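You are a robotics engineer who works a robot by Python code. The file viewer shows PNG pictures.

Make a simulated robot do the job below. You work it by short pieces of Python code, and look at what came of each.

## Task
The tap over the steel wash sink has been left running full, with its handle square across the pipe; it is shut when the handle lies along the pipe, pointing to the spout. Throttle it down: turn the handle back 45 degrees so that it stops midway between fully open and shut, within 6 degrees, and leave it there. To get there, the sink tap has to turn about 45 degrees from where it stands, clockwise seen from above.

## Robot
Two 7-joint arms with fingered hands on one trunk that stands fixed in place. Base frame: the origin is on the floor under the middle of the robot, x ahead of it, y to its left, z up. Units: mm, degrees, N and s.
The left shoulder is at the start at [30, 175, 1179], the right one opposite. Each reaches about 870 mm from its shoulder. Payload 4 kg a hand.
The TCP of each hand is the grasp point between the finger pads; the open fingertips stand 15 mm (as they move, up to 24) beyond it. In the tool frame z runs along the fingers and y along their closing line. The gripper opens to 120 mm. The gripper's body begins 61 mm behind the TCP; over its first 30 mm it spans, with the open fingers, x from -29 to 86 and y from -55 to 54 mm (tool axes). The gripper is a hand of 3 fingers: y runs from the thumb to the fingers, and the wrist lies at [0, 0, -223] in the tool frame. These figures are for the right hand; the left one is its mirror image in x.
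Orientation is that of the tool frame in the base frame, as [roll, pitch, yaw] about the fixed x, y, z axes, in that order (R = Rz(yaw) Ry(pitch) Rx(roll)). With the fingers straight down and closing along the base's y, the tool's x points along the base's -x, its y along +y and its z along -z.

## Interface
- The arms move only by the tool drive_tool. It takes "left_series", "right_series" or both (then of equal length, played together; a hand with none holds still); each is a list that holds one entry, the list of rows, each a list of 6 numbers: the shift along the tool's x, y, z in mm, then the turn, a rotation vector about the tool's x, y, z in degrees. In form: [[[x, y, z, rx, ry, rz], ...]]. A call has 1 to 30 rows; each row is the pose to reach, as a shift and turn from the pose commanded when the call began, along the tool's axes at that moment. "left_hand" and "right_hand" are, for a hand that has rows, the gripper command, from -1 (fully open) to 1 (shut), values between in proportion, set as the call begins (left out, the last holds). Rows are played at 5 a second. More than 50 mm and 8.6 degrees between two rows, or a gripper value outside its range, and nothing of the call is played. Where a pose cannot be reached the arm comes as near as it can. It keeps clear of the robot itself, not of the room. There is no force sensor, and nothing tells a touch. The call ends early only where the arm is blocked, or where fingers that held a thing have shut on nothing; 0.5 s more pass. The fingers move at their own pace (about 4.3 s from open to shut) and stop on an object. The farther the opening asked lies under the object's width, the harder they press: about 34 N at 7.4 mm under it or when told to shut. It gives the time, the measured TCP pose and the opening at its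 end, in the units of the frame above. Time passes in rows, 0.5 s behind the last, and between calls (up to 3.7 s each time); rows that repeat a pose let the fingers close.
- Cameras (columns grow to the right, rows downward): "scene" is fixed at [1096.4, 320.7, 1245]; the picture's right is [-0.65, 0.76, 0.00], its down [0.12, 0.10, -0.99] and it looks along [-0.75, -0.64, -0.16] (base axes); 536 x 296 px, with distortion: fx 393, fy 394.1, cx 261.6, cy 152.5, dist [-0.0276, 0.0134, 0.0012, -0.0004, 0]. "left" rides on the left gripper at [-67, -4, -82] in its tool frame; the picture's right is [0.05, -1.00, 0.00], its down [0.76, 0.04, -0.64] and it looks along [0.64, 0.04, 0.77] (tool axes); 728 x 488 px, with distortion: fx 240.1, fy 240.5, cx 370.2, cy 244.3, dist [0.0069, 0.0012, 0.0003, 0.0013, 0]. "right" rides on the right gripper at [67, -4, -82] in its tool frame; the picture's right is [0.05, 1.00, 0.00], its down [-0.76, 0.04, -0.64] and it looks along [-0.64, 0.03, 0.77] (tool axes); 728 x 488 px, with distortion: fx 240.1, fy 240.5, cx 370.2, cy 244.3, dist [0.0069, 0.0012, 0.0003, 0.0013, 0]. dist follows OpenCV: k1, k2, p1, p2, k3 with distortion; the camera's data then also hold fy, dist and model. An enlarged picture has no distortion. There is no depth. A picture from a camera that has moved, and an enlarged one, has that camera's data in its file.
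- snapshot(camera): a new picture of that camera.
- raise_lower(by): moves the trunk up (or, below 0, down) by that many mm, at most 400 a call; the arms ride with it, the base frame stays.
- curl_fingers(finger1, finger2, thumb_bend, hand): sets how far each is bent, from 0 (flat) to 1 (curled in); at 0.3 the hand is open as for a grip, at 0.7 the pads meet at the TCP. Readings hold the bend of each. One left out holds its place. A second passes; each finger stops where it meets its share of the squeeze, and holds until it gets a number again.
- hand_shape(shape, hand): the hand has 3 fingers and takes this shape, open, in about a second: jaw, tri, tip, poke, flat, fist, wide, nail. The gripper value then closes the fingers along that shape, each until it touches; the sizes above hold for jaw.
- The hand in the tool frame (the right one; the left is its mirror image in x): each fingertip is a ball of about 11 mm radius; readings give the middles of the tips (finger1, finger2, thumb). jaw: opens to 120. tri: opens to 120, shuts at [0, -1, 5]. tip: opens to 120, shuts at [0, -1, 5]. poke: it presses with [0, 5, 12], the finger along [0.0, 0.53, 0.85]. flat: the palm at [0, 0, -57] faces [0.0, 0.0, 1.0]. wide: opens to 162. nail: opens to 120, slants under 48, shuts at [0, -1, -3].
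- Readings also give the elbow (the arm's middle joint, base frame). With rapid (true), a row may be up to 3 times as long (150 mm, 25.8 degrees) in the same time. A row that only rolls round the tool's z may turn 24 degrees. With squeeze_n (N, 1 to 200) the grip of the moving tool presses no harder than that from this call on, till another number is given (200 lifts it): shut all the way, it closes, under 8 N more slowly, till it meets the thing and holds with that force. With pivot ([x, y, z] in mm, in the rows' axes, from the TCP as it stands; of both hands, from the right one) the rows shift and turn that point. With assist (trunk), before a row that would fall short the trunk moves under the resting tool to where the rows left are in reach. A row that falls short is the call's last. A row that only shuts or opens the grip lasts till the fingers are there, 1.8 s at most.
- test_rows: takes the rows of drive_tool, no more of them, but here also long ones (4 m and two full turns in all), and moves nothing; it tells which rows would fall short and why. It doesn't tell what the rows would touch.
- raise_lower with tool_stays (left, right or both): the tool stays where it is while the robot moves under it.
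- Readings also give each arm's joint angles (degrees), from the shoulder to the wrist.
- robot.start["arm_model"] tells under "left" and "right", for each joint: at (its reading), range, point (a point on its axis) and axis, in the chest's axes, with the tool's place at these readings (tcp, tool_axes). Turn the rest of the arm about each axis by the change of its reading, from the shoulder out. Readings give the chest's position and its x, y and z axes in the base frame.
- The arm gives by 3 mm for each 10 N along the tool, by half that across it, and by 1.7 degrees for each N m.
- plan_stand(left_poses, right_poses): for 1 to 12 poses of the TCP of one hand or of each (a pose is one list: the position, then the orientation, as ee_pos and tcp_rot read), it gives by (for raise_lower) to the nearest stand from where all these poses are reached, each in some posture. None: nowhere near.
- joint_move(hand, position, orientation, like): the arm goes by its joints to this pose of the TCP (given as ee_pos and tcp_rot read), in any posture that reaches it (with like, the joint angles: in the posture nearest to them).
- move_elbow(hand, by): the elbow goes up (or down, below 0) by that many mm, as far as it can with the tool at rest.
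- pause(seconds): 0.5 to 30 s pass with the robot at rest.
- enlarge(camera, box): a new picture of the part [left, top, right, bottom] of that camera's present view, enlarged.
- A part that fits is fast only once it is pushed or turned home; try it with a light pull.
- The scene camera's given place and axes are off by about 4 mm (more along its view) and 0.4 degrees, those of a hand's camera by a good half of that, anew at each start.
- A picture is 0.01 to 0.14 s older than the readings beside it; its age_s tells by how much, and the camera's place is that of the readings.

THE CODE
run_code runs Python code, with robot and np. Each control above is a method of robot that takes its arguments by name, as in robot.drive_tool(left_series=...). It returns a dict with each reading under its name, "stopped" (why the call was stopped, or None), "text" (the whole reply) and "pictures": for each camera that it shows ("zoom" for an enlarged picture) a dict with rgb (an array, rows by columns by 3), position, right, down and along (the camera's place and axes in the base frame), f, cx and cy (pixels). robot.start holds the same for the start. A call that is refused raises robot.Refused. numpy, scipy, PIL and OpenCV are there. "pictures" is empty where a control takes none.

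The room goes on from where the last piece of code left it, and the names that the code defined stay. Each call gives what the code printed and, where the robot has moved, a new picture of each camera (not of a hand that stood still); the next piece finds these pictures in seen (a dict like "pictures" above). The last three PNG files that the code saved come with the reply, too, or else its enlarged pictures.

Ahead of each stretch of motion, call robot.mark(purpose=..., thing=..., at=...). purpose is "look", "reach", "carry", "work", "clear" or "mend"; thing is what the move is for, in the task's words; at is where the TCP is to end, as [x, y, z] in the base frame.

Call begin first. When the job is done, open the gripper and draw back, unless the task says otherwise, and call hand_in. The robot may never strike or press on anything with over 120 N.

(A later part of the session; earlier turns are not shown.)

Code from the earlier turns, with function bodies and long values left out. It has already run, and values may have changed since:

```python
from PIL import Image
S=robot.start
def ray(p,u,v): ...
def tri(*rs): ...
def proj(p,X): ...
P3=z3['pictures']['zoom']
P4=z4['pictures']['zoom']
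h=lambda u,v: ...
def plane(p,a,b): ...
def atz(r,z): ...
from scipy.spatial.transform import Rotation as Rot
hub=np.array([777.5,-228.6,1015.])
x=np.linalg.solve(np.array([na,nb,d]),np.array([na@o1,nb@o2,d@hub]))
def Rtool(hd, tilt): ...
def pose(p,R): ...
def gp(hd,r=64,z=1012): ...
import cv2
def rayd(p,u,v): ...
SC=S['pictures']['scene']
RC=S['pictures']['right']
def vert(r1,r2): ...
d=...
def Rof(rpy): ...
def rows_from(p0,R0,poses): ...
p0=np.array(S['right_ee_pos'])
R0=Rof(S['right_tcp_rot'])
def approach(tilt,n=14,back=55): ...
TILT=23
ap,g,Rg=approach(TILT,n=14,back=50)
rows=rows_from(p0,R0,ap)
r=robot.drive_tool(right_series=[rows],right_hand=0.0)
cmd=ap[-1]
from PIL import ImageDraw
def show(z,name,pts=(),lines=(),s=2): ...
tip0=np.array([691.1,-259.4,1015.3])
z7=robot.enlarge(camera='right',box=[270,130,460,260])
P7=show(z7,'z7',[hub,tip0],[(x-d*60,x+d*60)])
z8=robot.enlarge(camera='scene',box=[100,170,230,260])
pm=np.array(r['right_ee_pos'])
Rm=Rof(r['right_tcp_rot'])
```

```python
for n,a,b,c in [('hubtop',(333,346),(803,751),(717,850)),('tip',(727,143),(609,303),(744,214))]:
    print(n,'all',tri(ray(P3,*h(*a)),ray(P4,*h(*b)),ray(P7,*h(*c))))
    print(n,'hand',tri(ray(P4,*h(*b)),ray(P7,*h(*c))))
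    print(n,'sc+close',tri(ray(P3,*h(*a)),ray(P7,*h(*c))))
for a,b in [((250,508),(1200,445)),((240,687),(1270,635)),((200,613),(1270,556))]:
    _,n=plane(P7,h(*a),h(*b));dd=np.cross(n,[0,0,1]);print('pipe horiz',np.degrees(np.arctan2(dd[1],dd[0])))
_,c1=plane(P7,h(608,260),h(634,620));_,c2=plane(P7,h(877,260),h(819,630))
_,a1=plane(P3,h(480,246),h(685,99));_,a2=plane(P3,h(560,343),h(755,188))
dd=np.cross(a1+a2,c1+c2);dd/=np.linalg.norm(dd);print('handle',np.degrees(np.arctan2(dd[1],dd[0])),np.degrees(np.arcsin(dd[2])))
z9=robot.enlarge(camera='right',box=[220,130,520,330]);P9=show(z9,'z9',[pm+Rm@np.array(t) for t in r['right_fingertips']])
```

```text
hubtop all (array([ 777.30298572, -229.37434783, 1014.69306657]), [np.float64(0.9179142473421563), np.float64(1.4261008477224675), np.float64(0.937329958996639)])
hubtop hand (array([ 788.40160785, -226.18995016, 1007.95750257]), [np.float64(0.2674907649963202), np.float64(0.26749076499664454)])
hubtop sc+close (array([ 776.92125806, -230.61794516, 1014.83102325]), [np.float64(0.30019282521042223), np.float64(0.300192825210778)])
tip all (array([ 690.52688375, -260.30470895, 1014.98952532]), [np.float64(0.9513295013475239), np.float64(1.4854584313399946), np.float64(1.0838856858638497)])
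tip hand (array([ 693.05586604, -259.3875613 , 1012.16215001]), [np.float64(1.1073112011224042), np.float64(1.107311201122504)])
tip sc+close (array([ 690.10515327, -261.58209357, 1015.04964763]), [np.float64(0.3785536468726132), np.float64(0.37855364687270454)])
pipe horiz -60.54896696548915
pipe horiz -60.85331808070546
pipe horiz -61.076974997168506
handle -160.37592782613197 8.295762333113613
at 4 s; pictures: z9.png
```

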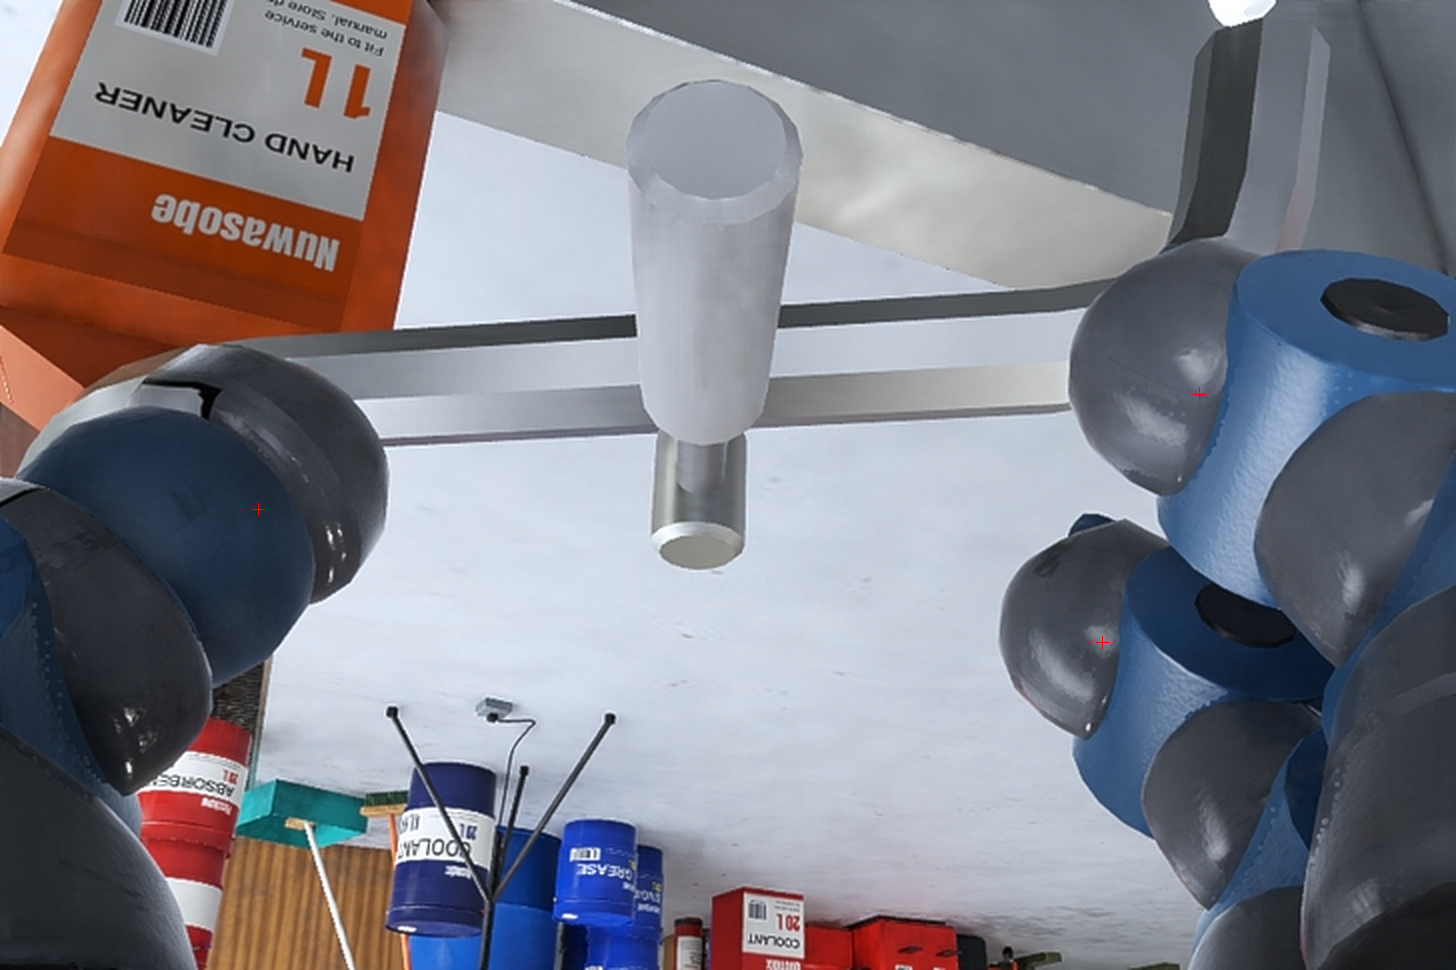

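```python
hub=np.array([777.5,-230.0,1014.7]);H0=199.6
def gpose(hd):
    R=Rtool(hd,TILT);return gp(hd,65,1011)-R[:,2]*4,R
G=gpose(H0)
ps=[(cmd[0]+(G[0]-cmd[0])*s,G[1]) for s in(0.15,0.45,0.75,0.94,1)]
robot.mark(purpose='reach',thing='sink tap handle',at=[float(v) for v in G[0]])
r=robot.drive_tool(right_series=[rows_from(*cmd,ps)],right_hand=0.3)
cmd=G
print(r['stopped'],r['right_ee_pos'],r['right_tcp_rot'],r['right_opening'],pose(*cmd))
r=robot.drive_tool(right_series=[[[0]*6]],right_hand=1.0,squeeze_n=20)
print(r['text'])
```

```text
None [713.3, -251.9, 1014.4] [-179.9, 22.9, -160.6] 41.5 [714.7939008823084, -252.32863751537465, 1014.6820194138097, -180.0, 22.999999999999993, -160.4]
time: 7.6
left_ee_pos: [512.0, 58.3, 1144.7]
left_tcp_rot: [-180.0, 0.0, 180.0]
left_opening: 120.0
left_shape: jaw
left_bend: [0.3, 0.3, 0.3]
left_fingertips: [[-14.7, 71.2, 5.4], [14.5, 70.8, 4.7], [-0.1, -72.1, 3.3]]
left_joint angles: [-21.5, 35.9, -2.2, 81.6, -18.6, 70.5, 117.1]
left_elbow: [242.0, 183.2, 1439.2]
right_ee_pos: [714.7, -250.3, 1011.8]
right_tcp_rot: [179.8, 23.1, -160.3]
right_opening: 11.4
right_shape: jaw
right_bend: [0.74, 0.66, 0.65]
right_fingertips: [[16.8, 12.1, 3.9], [-15.4, 15.5, 4.9], [-0.1, -16.5, 1.9]]
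right_joint angles: [12.7, 59.9, 11.3, 49.1, -22.7, 49.8, -111.2]
right_elbow: [328.5, -276.7, 1285.8]
right joints allow a turn about the tool's z of: [310.0, -70.0]
trunk travel left (down, up): [-240.0, 300.0]
chest position: [-0.0, 0.1, 1179.0]
chest axes: [[1.0, -0.0001, -0.0007], [0.0001, 1.0, -0.0001], [0.0007, 0.0001, 1.0]]
at 8 s; pictures: scene, right
```

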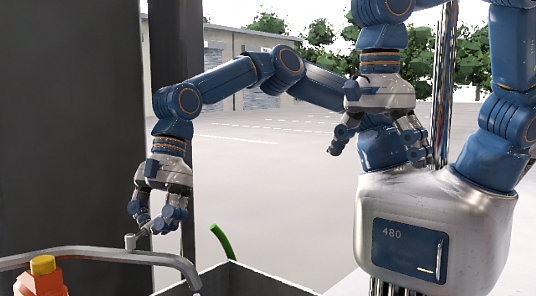

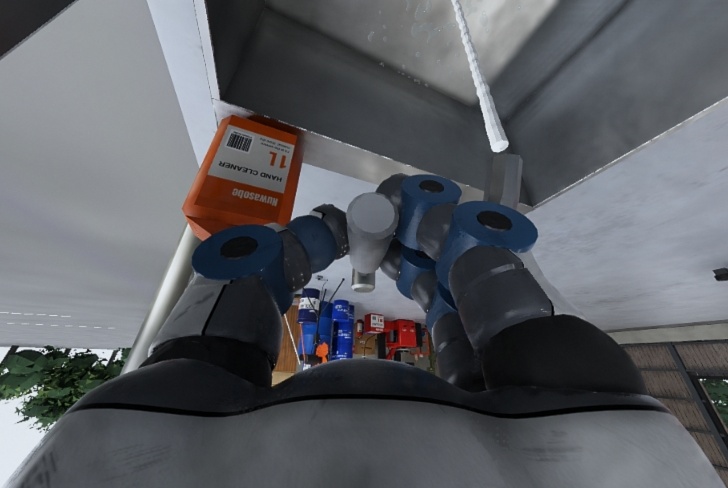

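```python
def tipat(hd): return gp(hd,92,1015)
za=robot.enlarge(camera='right',box=[270,160,480,300]);Pa=show(za,'za',[hub,tipat(H0)])
zb=robot.enlarge(camera='scene',box=[100,190,210,260]);Pb=show(zb,'zb',[hub,tipat(H0)])
print(za.get('right_ee_pos'),za.get('right_fingertips'))
```

```text
None None
at 8 s; pictures: za.png, zb.png
```

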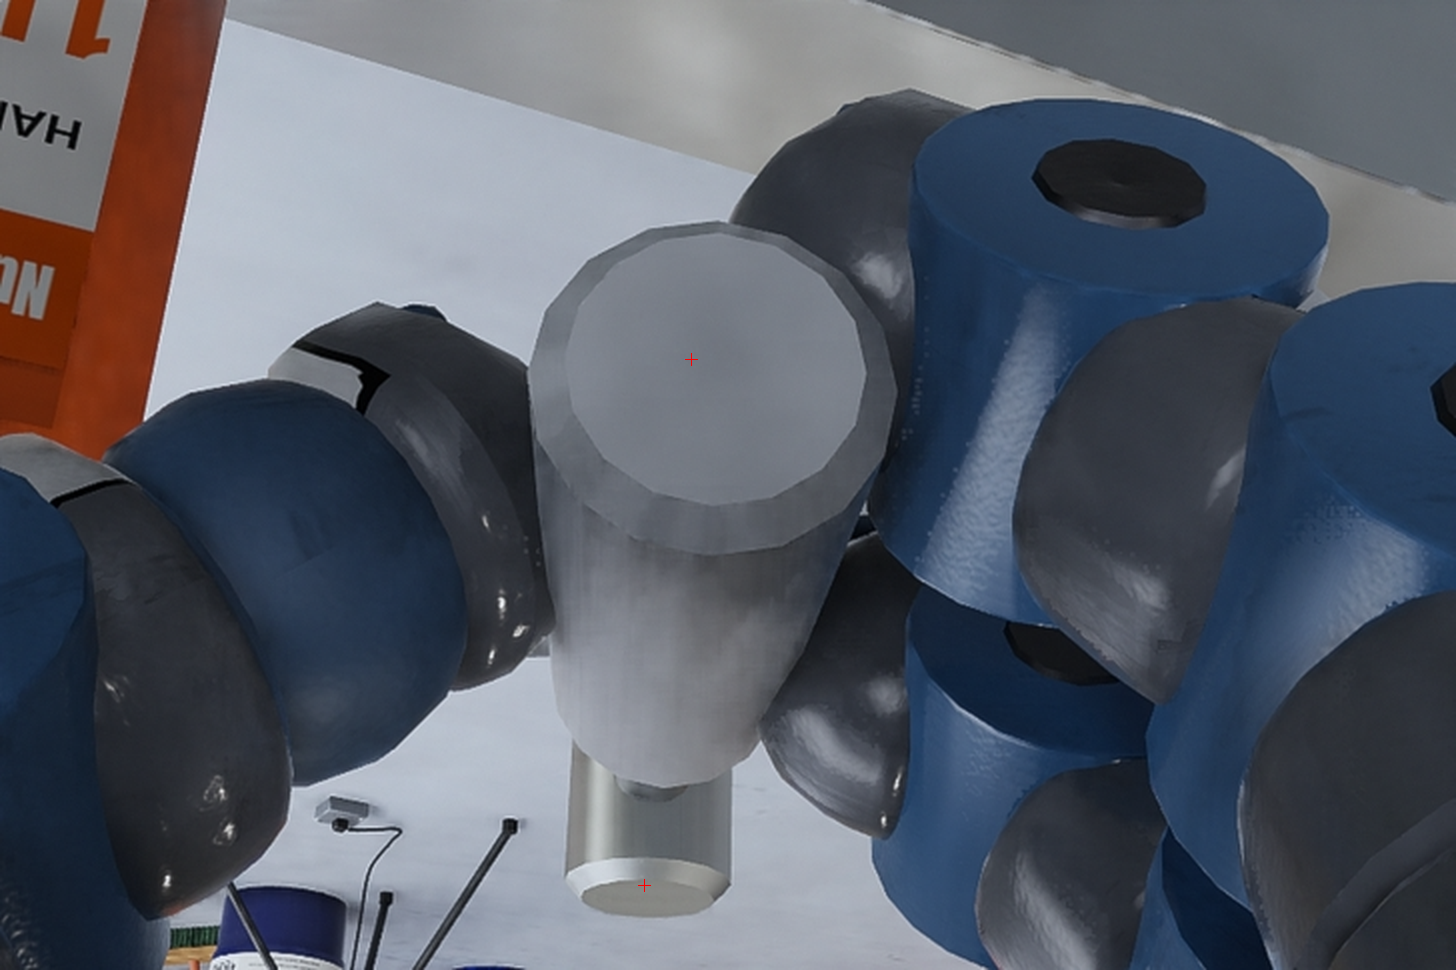

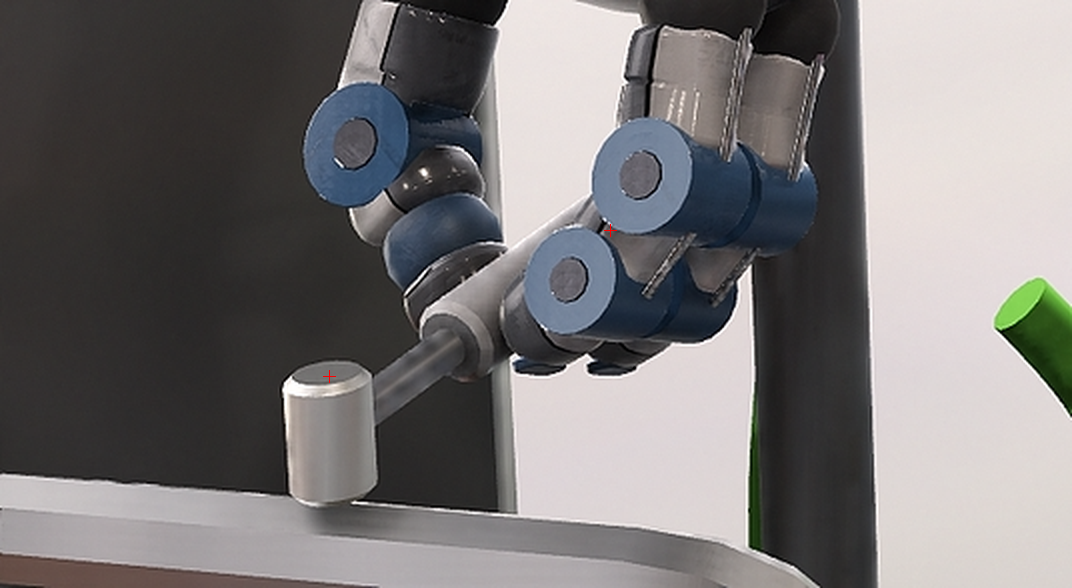

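```python
H1=H0-44.0
n=12
ps=[gpose(H0+(H1-H0)*(lambda t:t*t*(3-2*t))(i/n)) for i in range(1,n+1)]
robot.mark(purpose='work',thing='sink tap handle',at=[float(v) for v in ps[-1][0]])
r=robot.drive_tool(right_series=[rows_from(*cmd,ps)])
cmd=ps[-1]
print(r['stopped'],r['right_ee_pos'],r['right_tcp_rot'],r['right_opening'],r['right_fingertips'],pose(*cmd))
za=robot.enlarge(camera='right',box=[270,160,480,300]);Pa=show(za,'za',[hub,tipat(H1)])
zb=robot.enlarge(camera='scene',box=[100,190,230,280]);Pb=show(zb,'zb',[hub,tipat(H1)])
```

```text
None [716.9, -202.4, 1012.2] [179.8, 23.1, 156.0] 12.3 [[14.9, 13.4, 5.4], [-15.4, 15.5, 4.9], [-0.1, -16.5, 1.9]] [716.8822322296644, -202.50256102120773, 1014.6820194138097, 180.0, 23.000000000000007, 155.6]
at 10 s; pictures: scene, right, za.png, zb.png
```

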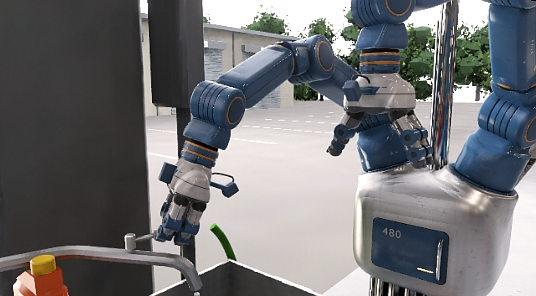

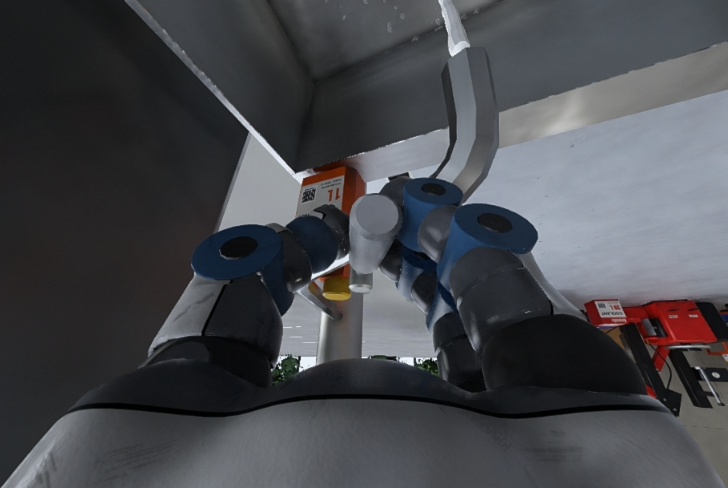

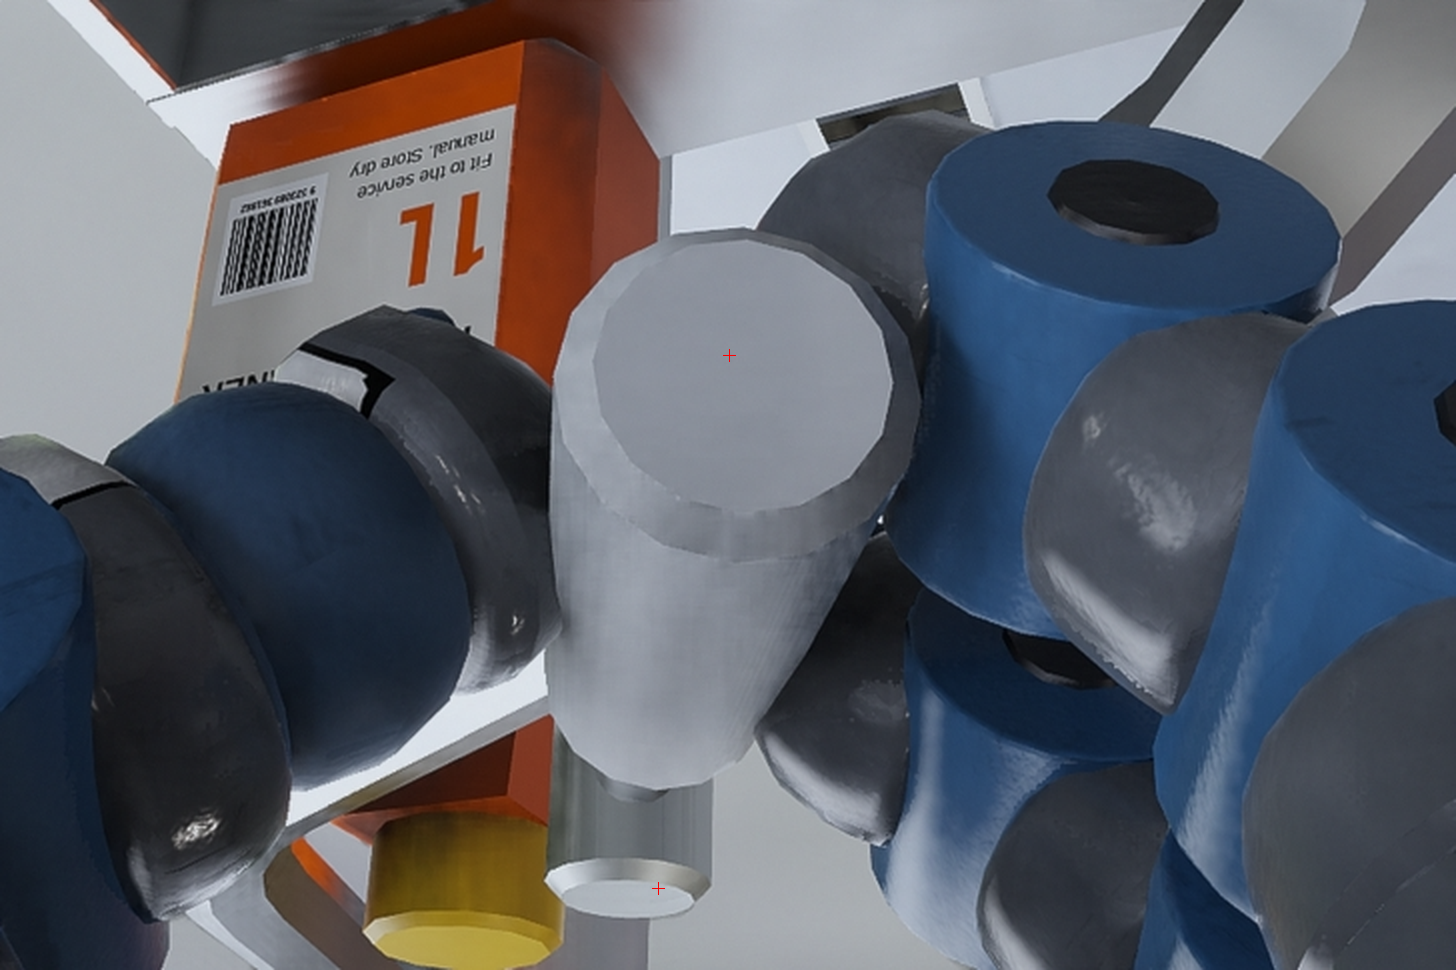

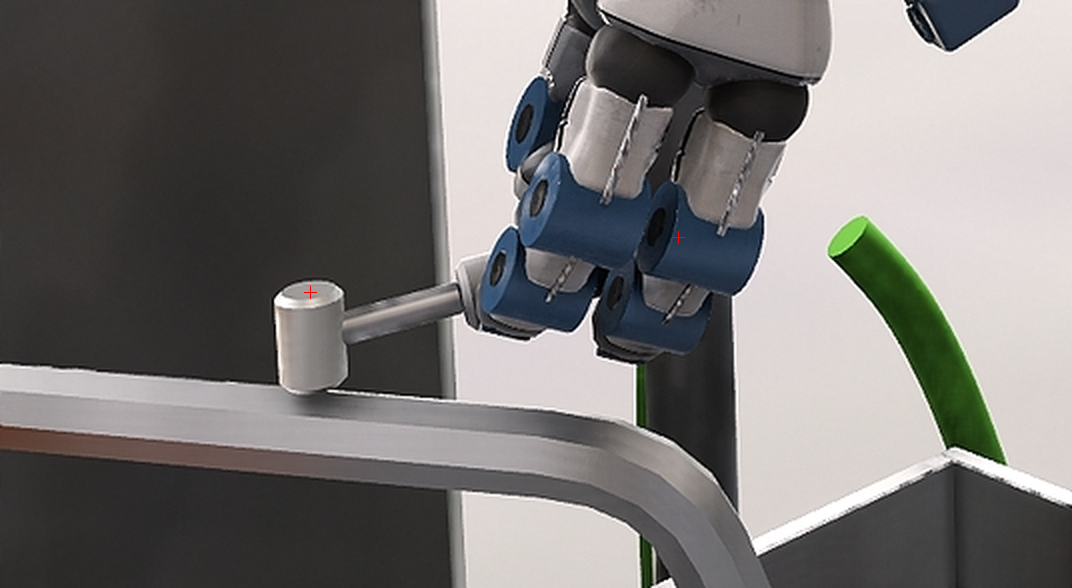

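```python
def heading(p,hb,tp):
    _,n=plane(p,h(*hb),h(*tp));dd=np.cross(n,[0,0,1]);a=np.degrees(np.arctan2(dd[1],dd[0]))%180
    return a if a>90 else a+180
print('start',heading(P7,(717,850),(744,214)),heading(P4,(803,751),(609,303)))
print('now',heading(Pa,(628,898),(743,376)))
print(tri(ray(Pa,*h(628,898)),ray(P7,*h(717,850)),ray(P3,*h(333,346))))
```

```text
start 199.57153844197478 199.6860536723841
now 153.2790000867578
(array([ 776.04001187, -231.69867642, 1015.22975873]), [np.float64(1.0631127275203511), np.float64(0.9371181798221135), np.float64(0.7858939223964957)])
at 10 s; pictures: none, as the robot has not moved
```

```python
zc=robot.enlarge(camera='right',box=[332,262,392,302]);Pc=show(zc,'zc');print(Pc['f'])
zd=robot.enlarge(camera='right',box=[380,0,560,200]);Pd=show(zd,'zd')
ze=robot.enlarge(camera='scene',box=[115,226,165,256]);Pe=show(ze,'ze');print(Pe['f'])
LC=S['pictures']['left']
for p,a,b in[(RC,(312,73),(633,91)),(LC,(334,169),(624,151)),(LC,(334,169),(307,0))]:
    v=atz(rayd(p,*a),795)-atz(rayd(p,*b),795);print(np.degrees(np.arctan2(v[1],v[0])))
_,n=plane(P7,h(320,171),h(1200,444));dd=np.cross(n,[0,0,1]);print('sink back edge',np.degrees(np.arctan2(dd[1],dd[0])))
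_,n=plane(P4,h(350,30),h(1385,66));dd=np.cross(n,[0,0,1]);print('sink back edge',np.degrees(np.arctan2(dd[1],dd[0])))
```

```text
2910.8
3827.1
-89.76147793358325
90.37275948716737
-179.74920242845312
sink back edge -89.9121349973671
sink back edge -89.86547044826682
at 10 s; pictures: zc.png, zd.png, ze.png
```

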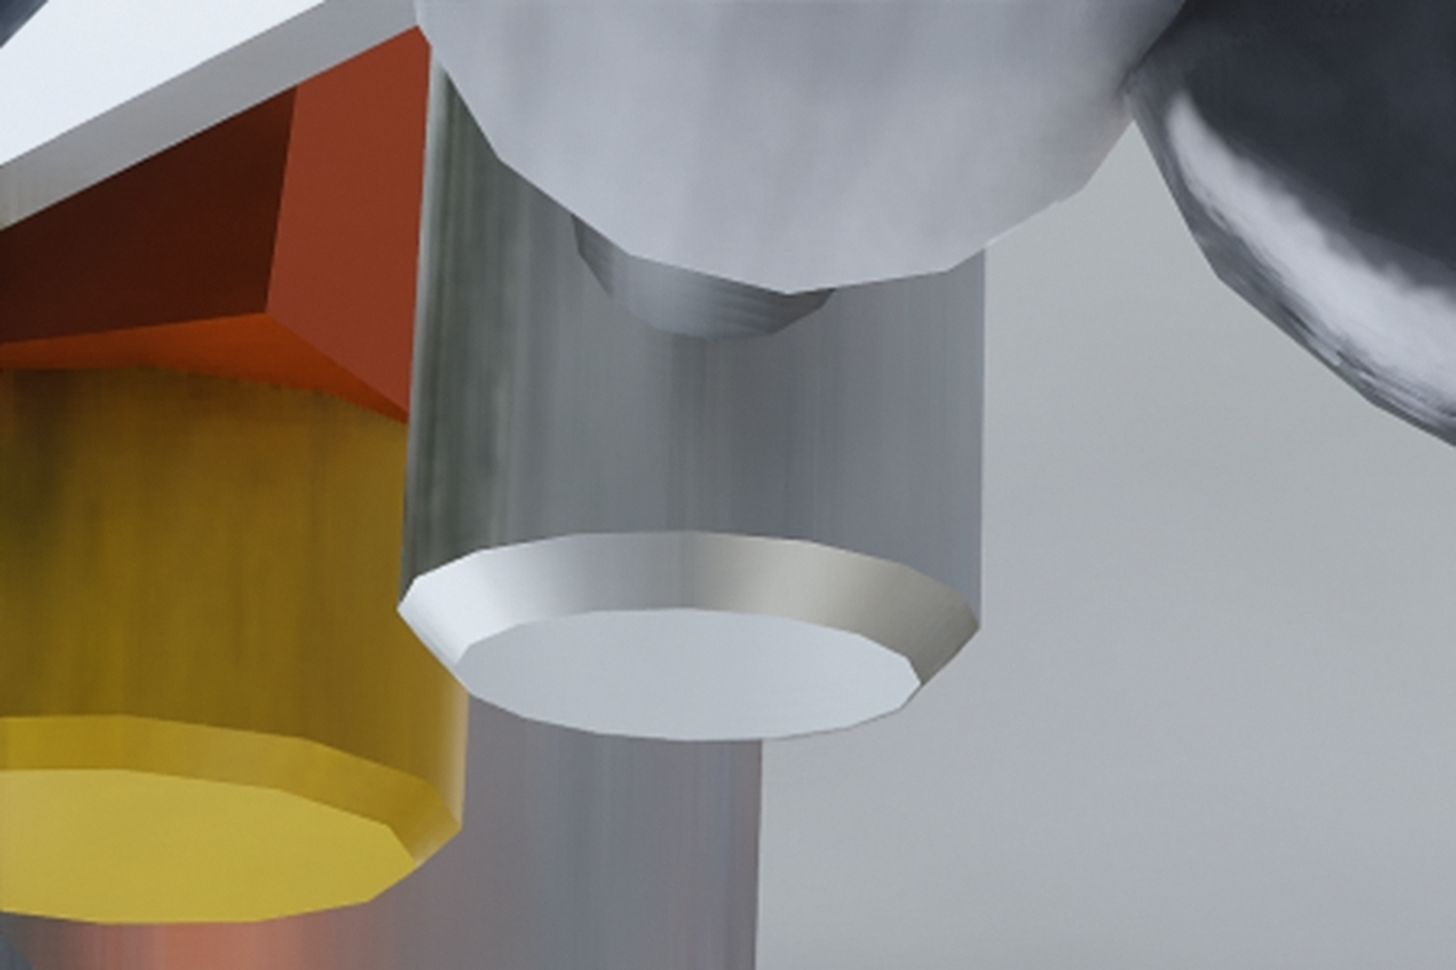

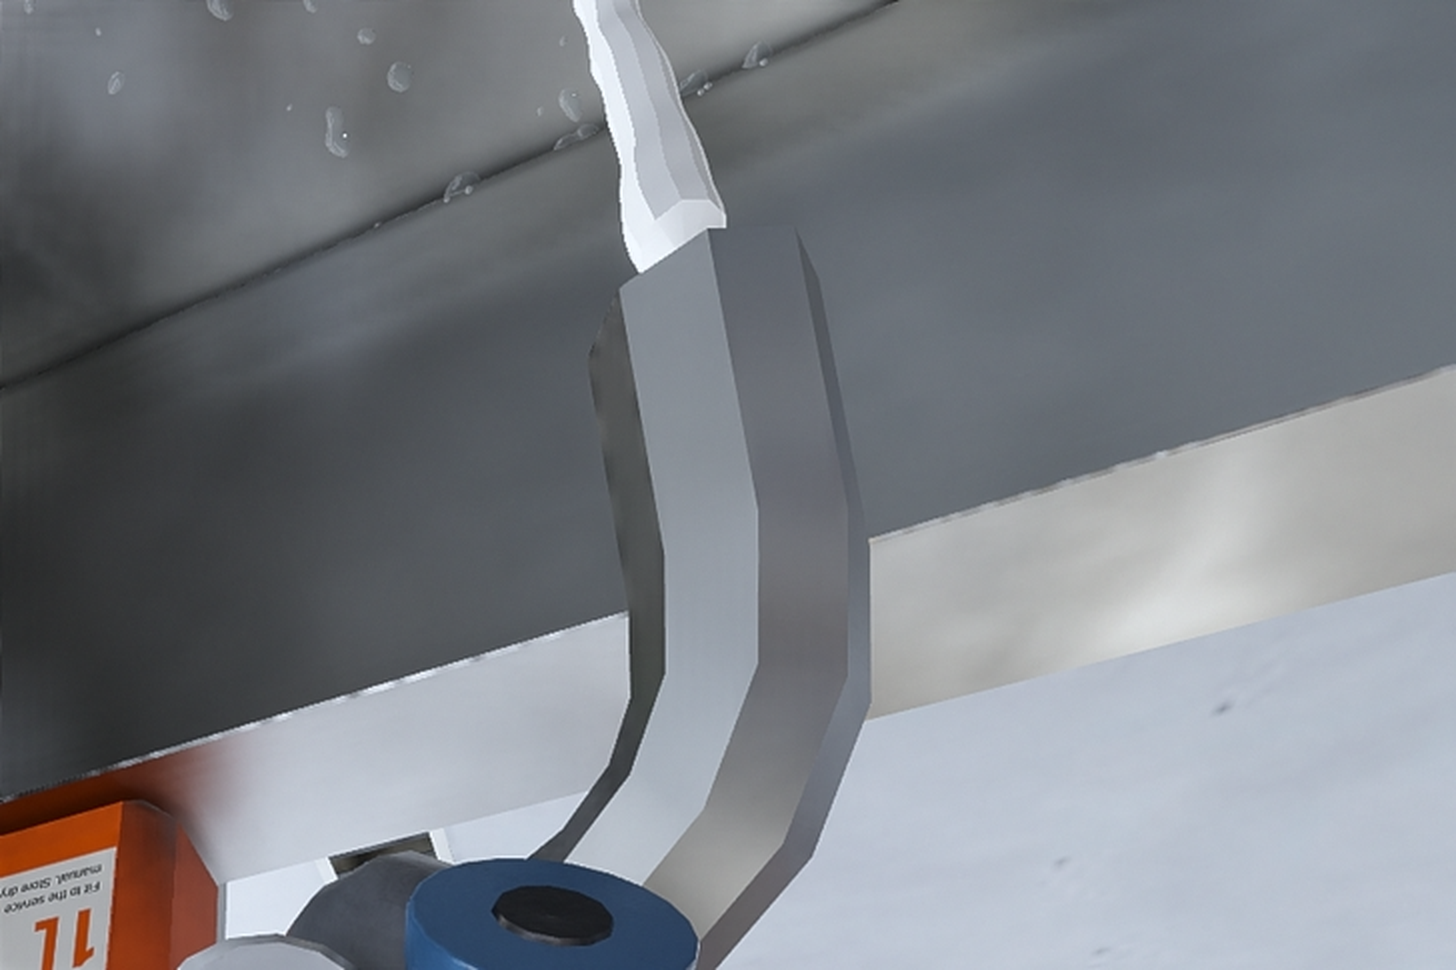

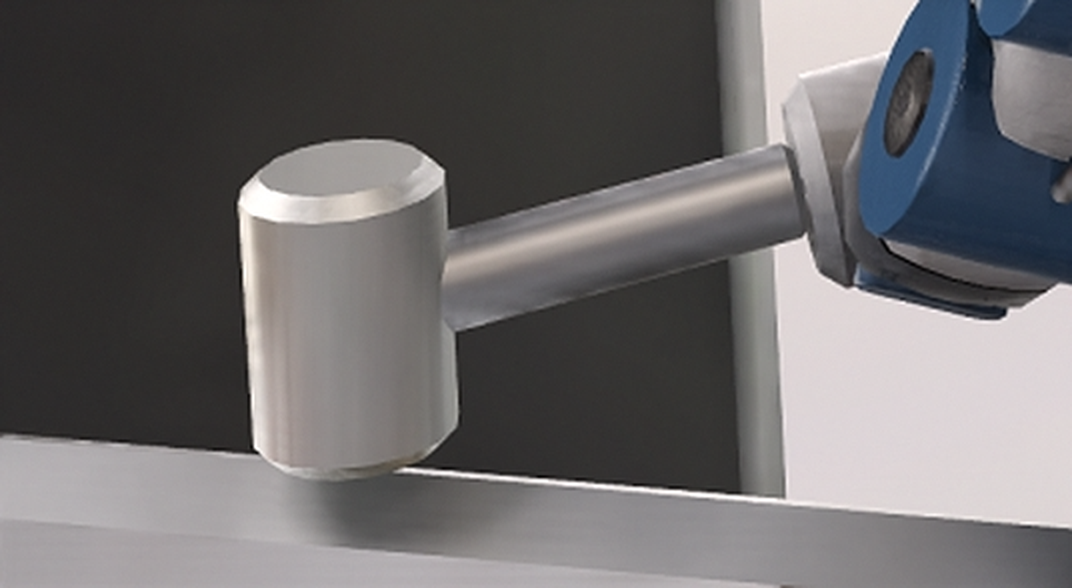

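```python
V=[(397,608),(417,574),(480,548),(578,534),(692,530),(806,540),(902,561),(962,593),(980,628)]
W=np.array([atz(ray(Pc,*h(*v)),1013)[:2] for v in V])
w=W[:,0]+1j*W[:,1]
for sgn in(1,-1):
    A=np.column_stack([np.ones(9),np.exp(1j*sgn*np.radians(22.5)*(np.arange(9)-4))])
    c,res,_,_=np.linalg.lstsq(A,w,rcond=None);print(sgn,c[0],abs(c[1]),np.degrees(np.angle(c[1])),np.sqrt(res/9))
# heading from the rod in the scene view, given its 8.3 degree rise
_,a1=plane(Pe,h(450,232),h(780,144));_,a2=plane(Pe,h(458,332),h(804,236));n=a1+a2;n/=np.linalg.norm(n)
for hd in range(145,166,2):
    e=np.array([np.cos(np.radians(hd)),np.sin(np.radians(hd)),np.tan(np.radians(8.3))]);print(hd,round(float(e@n),4),end='; ')
```

```text
1 (773.2504292339418-231.38347060068872j) 5.162124875941508 -24.658983908232106 [5.47973678]
-1 (780.138653521768-234.51387456159154j) 8.382995144219981 155.69521903221042 [0.11507343]
145 0.0472; 147 0.0354; 149 0.0233; 151 0.011; 153 -0.0014; 155 -0.014; 157 -0.0268; 159 -0.0397; 161 -0.0527; 163 -0.0658; 165 -0.079;
at 10 s; pictures: none, as the robot has not moved
```

```python
end=np.array([625.,-200.,1140.])
robot.mark(purpose='clear',thing='sink tap handle',at=list(map(float,end)))
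r=robot.drive_tool(right_series=[[[0]*6]],right_hand=0.3)
print(r['stopped'],r['right_ee_pos'],r['right_opening'],r['right_fingertips'])
if r['right_opening']>32:
    a=cmd[0];c1=a-cmd[1][:,2]*70;c2=end+np.array([35,5,-25])
    n=9;ps=[]
    for i in range(1,n+1):
        t=i/n;s=t*t*(3-2*t)
        ps.append(((1-s)**3*a+3*s*(1-s)**2*c1+3*s*s*(1-s)*c2+s**3*end,cmd[1]))
    r=robot.drive_tool(right_series=[rows_from(*cmd,ps)],right_hand=-1.0);cmd=ps[-1]
    print(r['stopped'],r['right_ee_pos'],r['right_tcp_rot'],r['right_opening'])
rc=robot.snapshot(camera='right')['pictures']['right'];u,v=proj(rc,gp(154,45,1010))
zf=robot.enlarge(camera='right',box=[int(u-75),int(v-55),int(u+75),int(v+45)]);Pf=show(zf,'zf',[hub,tipat(154.6)])
zg=robot.enlarge(camera='scene',box=[105,205,225,296]);Pg=show(zg,'zg',[hub,tipat(154.6)])
```

```text
None [716.8, -201.2, 1013.6] 42.4 [[14.6, 31.9, 4.5], [-15.2, 31.6, 4.1], [-0.2, -31.6, 3.2]]
None [624.0, -199.0, 1138.6] [179.8, 23.2, 155.8] 119.5
at 14 s; pictures: scene, right, zf.png, zg.png
```

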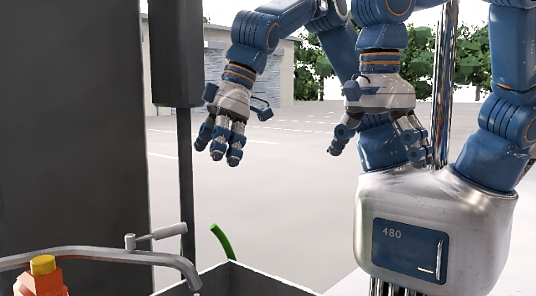

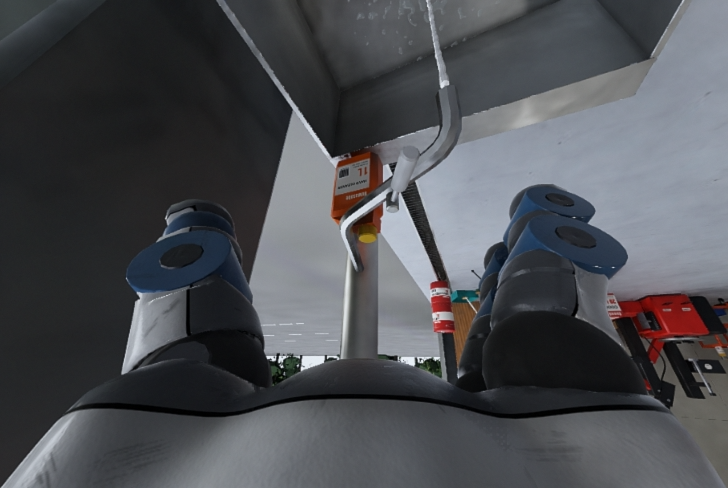

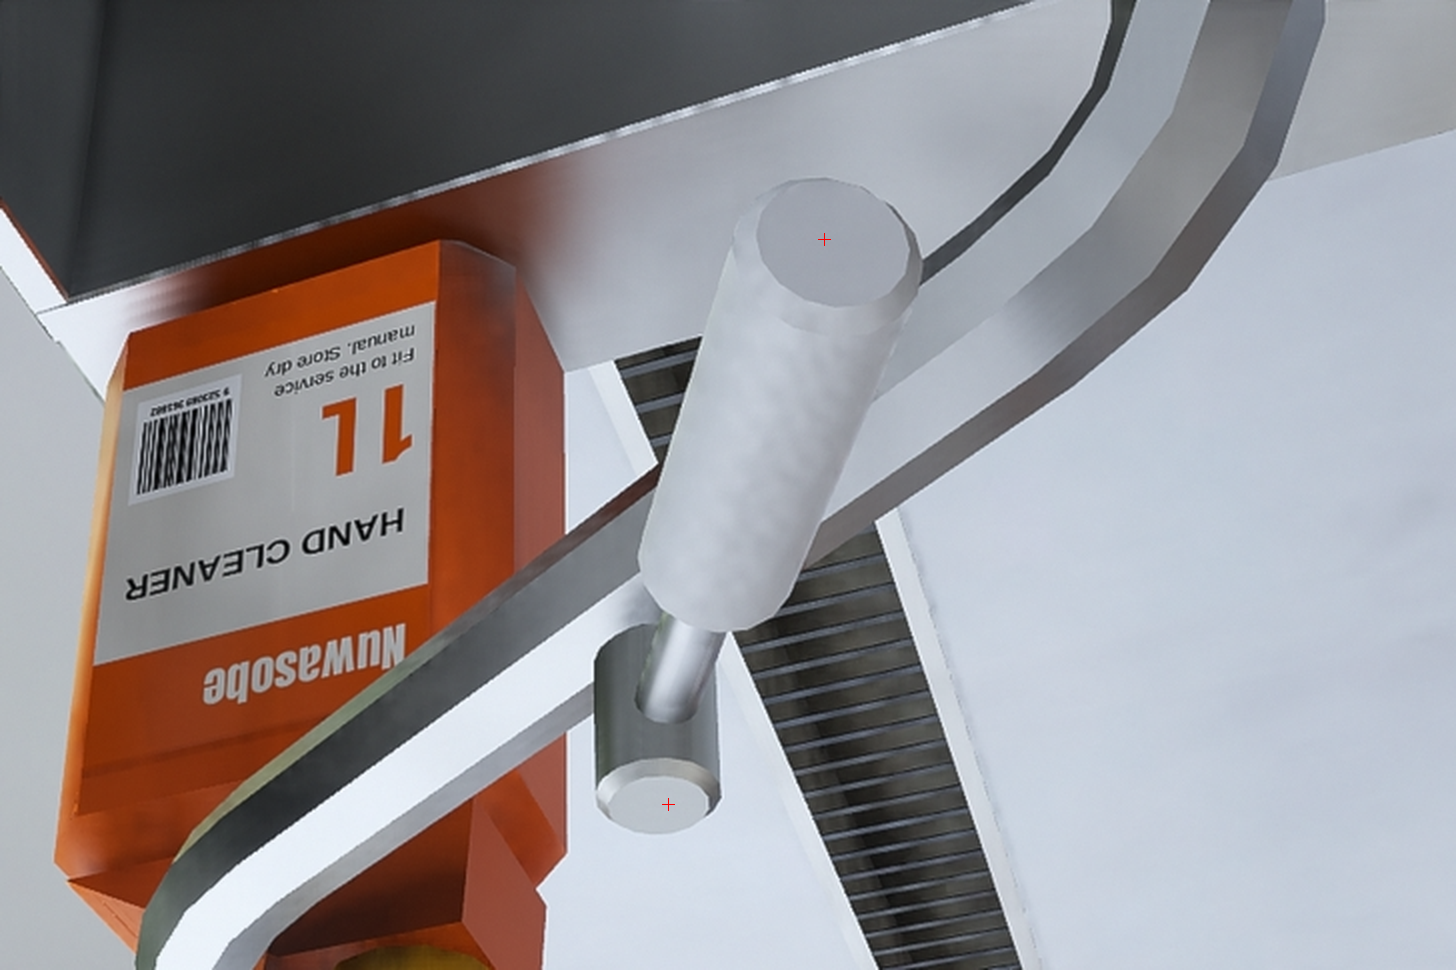

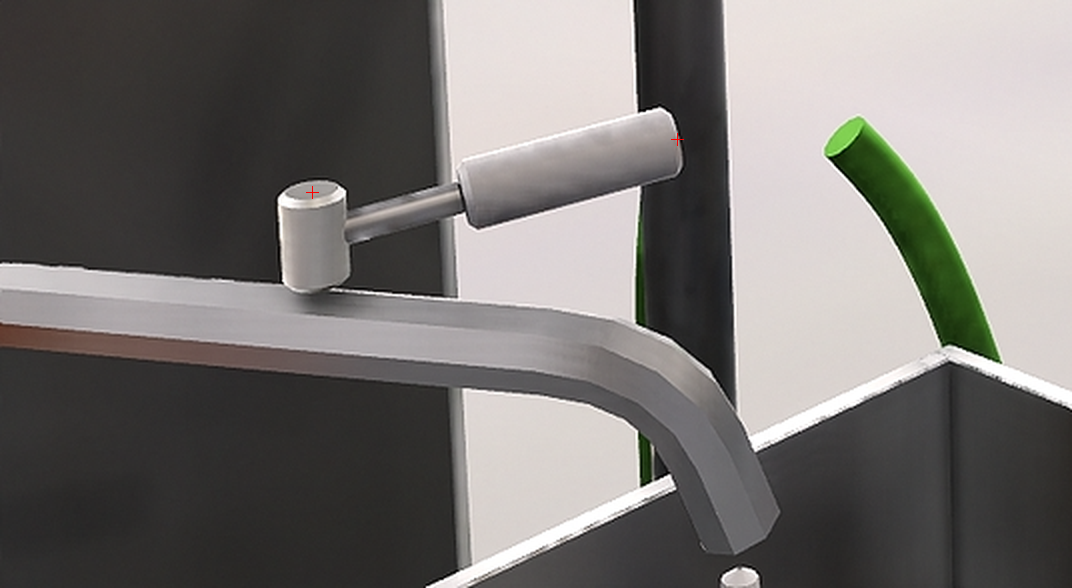

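```python
hd=heading(Pf,(658,805),(833,243));print(hd,H0-hd)
_,a1=plane(Pg,h(466,157),h(660,107));_,a2=plane(Pg,h(478,228),h(675,178))
_,b1=plane(Pf,h(733,243),h(640,545));_,b2=plane(Pf,h(918,292),h(787,598))
dd=np.cross(a1+a2,b1+b2);dd/=np.linalg.norm(dd);print(np.degrees(np.arctan2(dd[1],dd[0]))%180,np.degrees(np.arcsin(dd[2])))
```

```text
153.13925163910872 46.46074836089127
153.0063112357255 7.25800128004691
at 14 s; pictures: none, as the robot has not moved
```

Request:
hand_in()

```text
Handed in.
```

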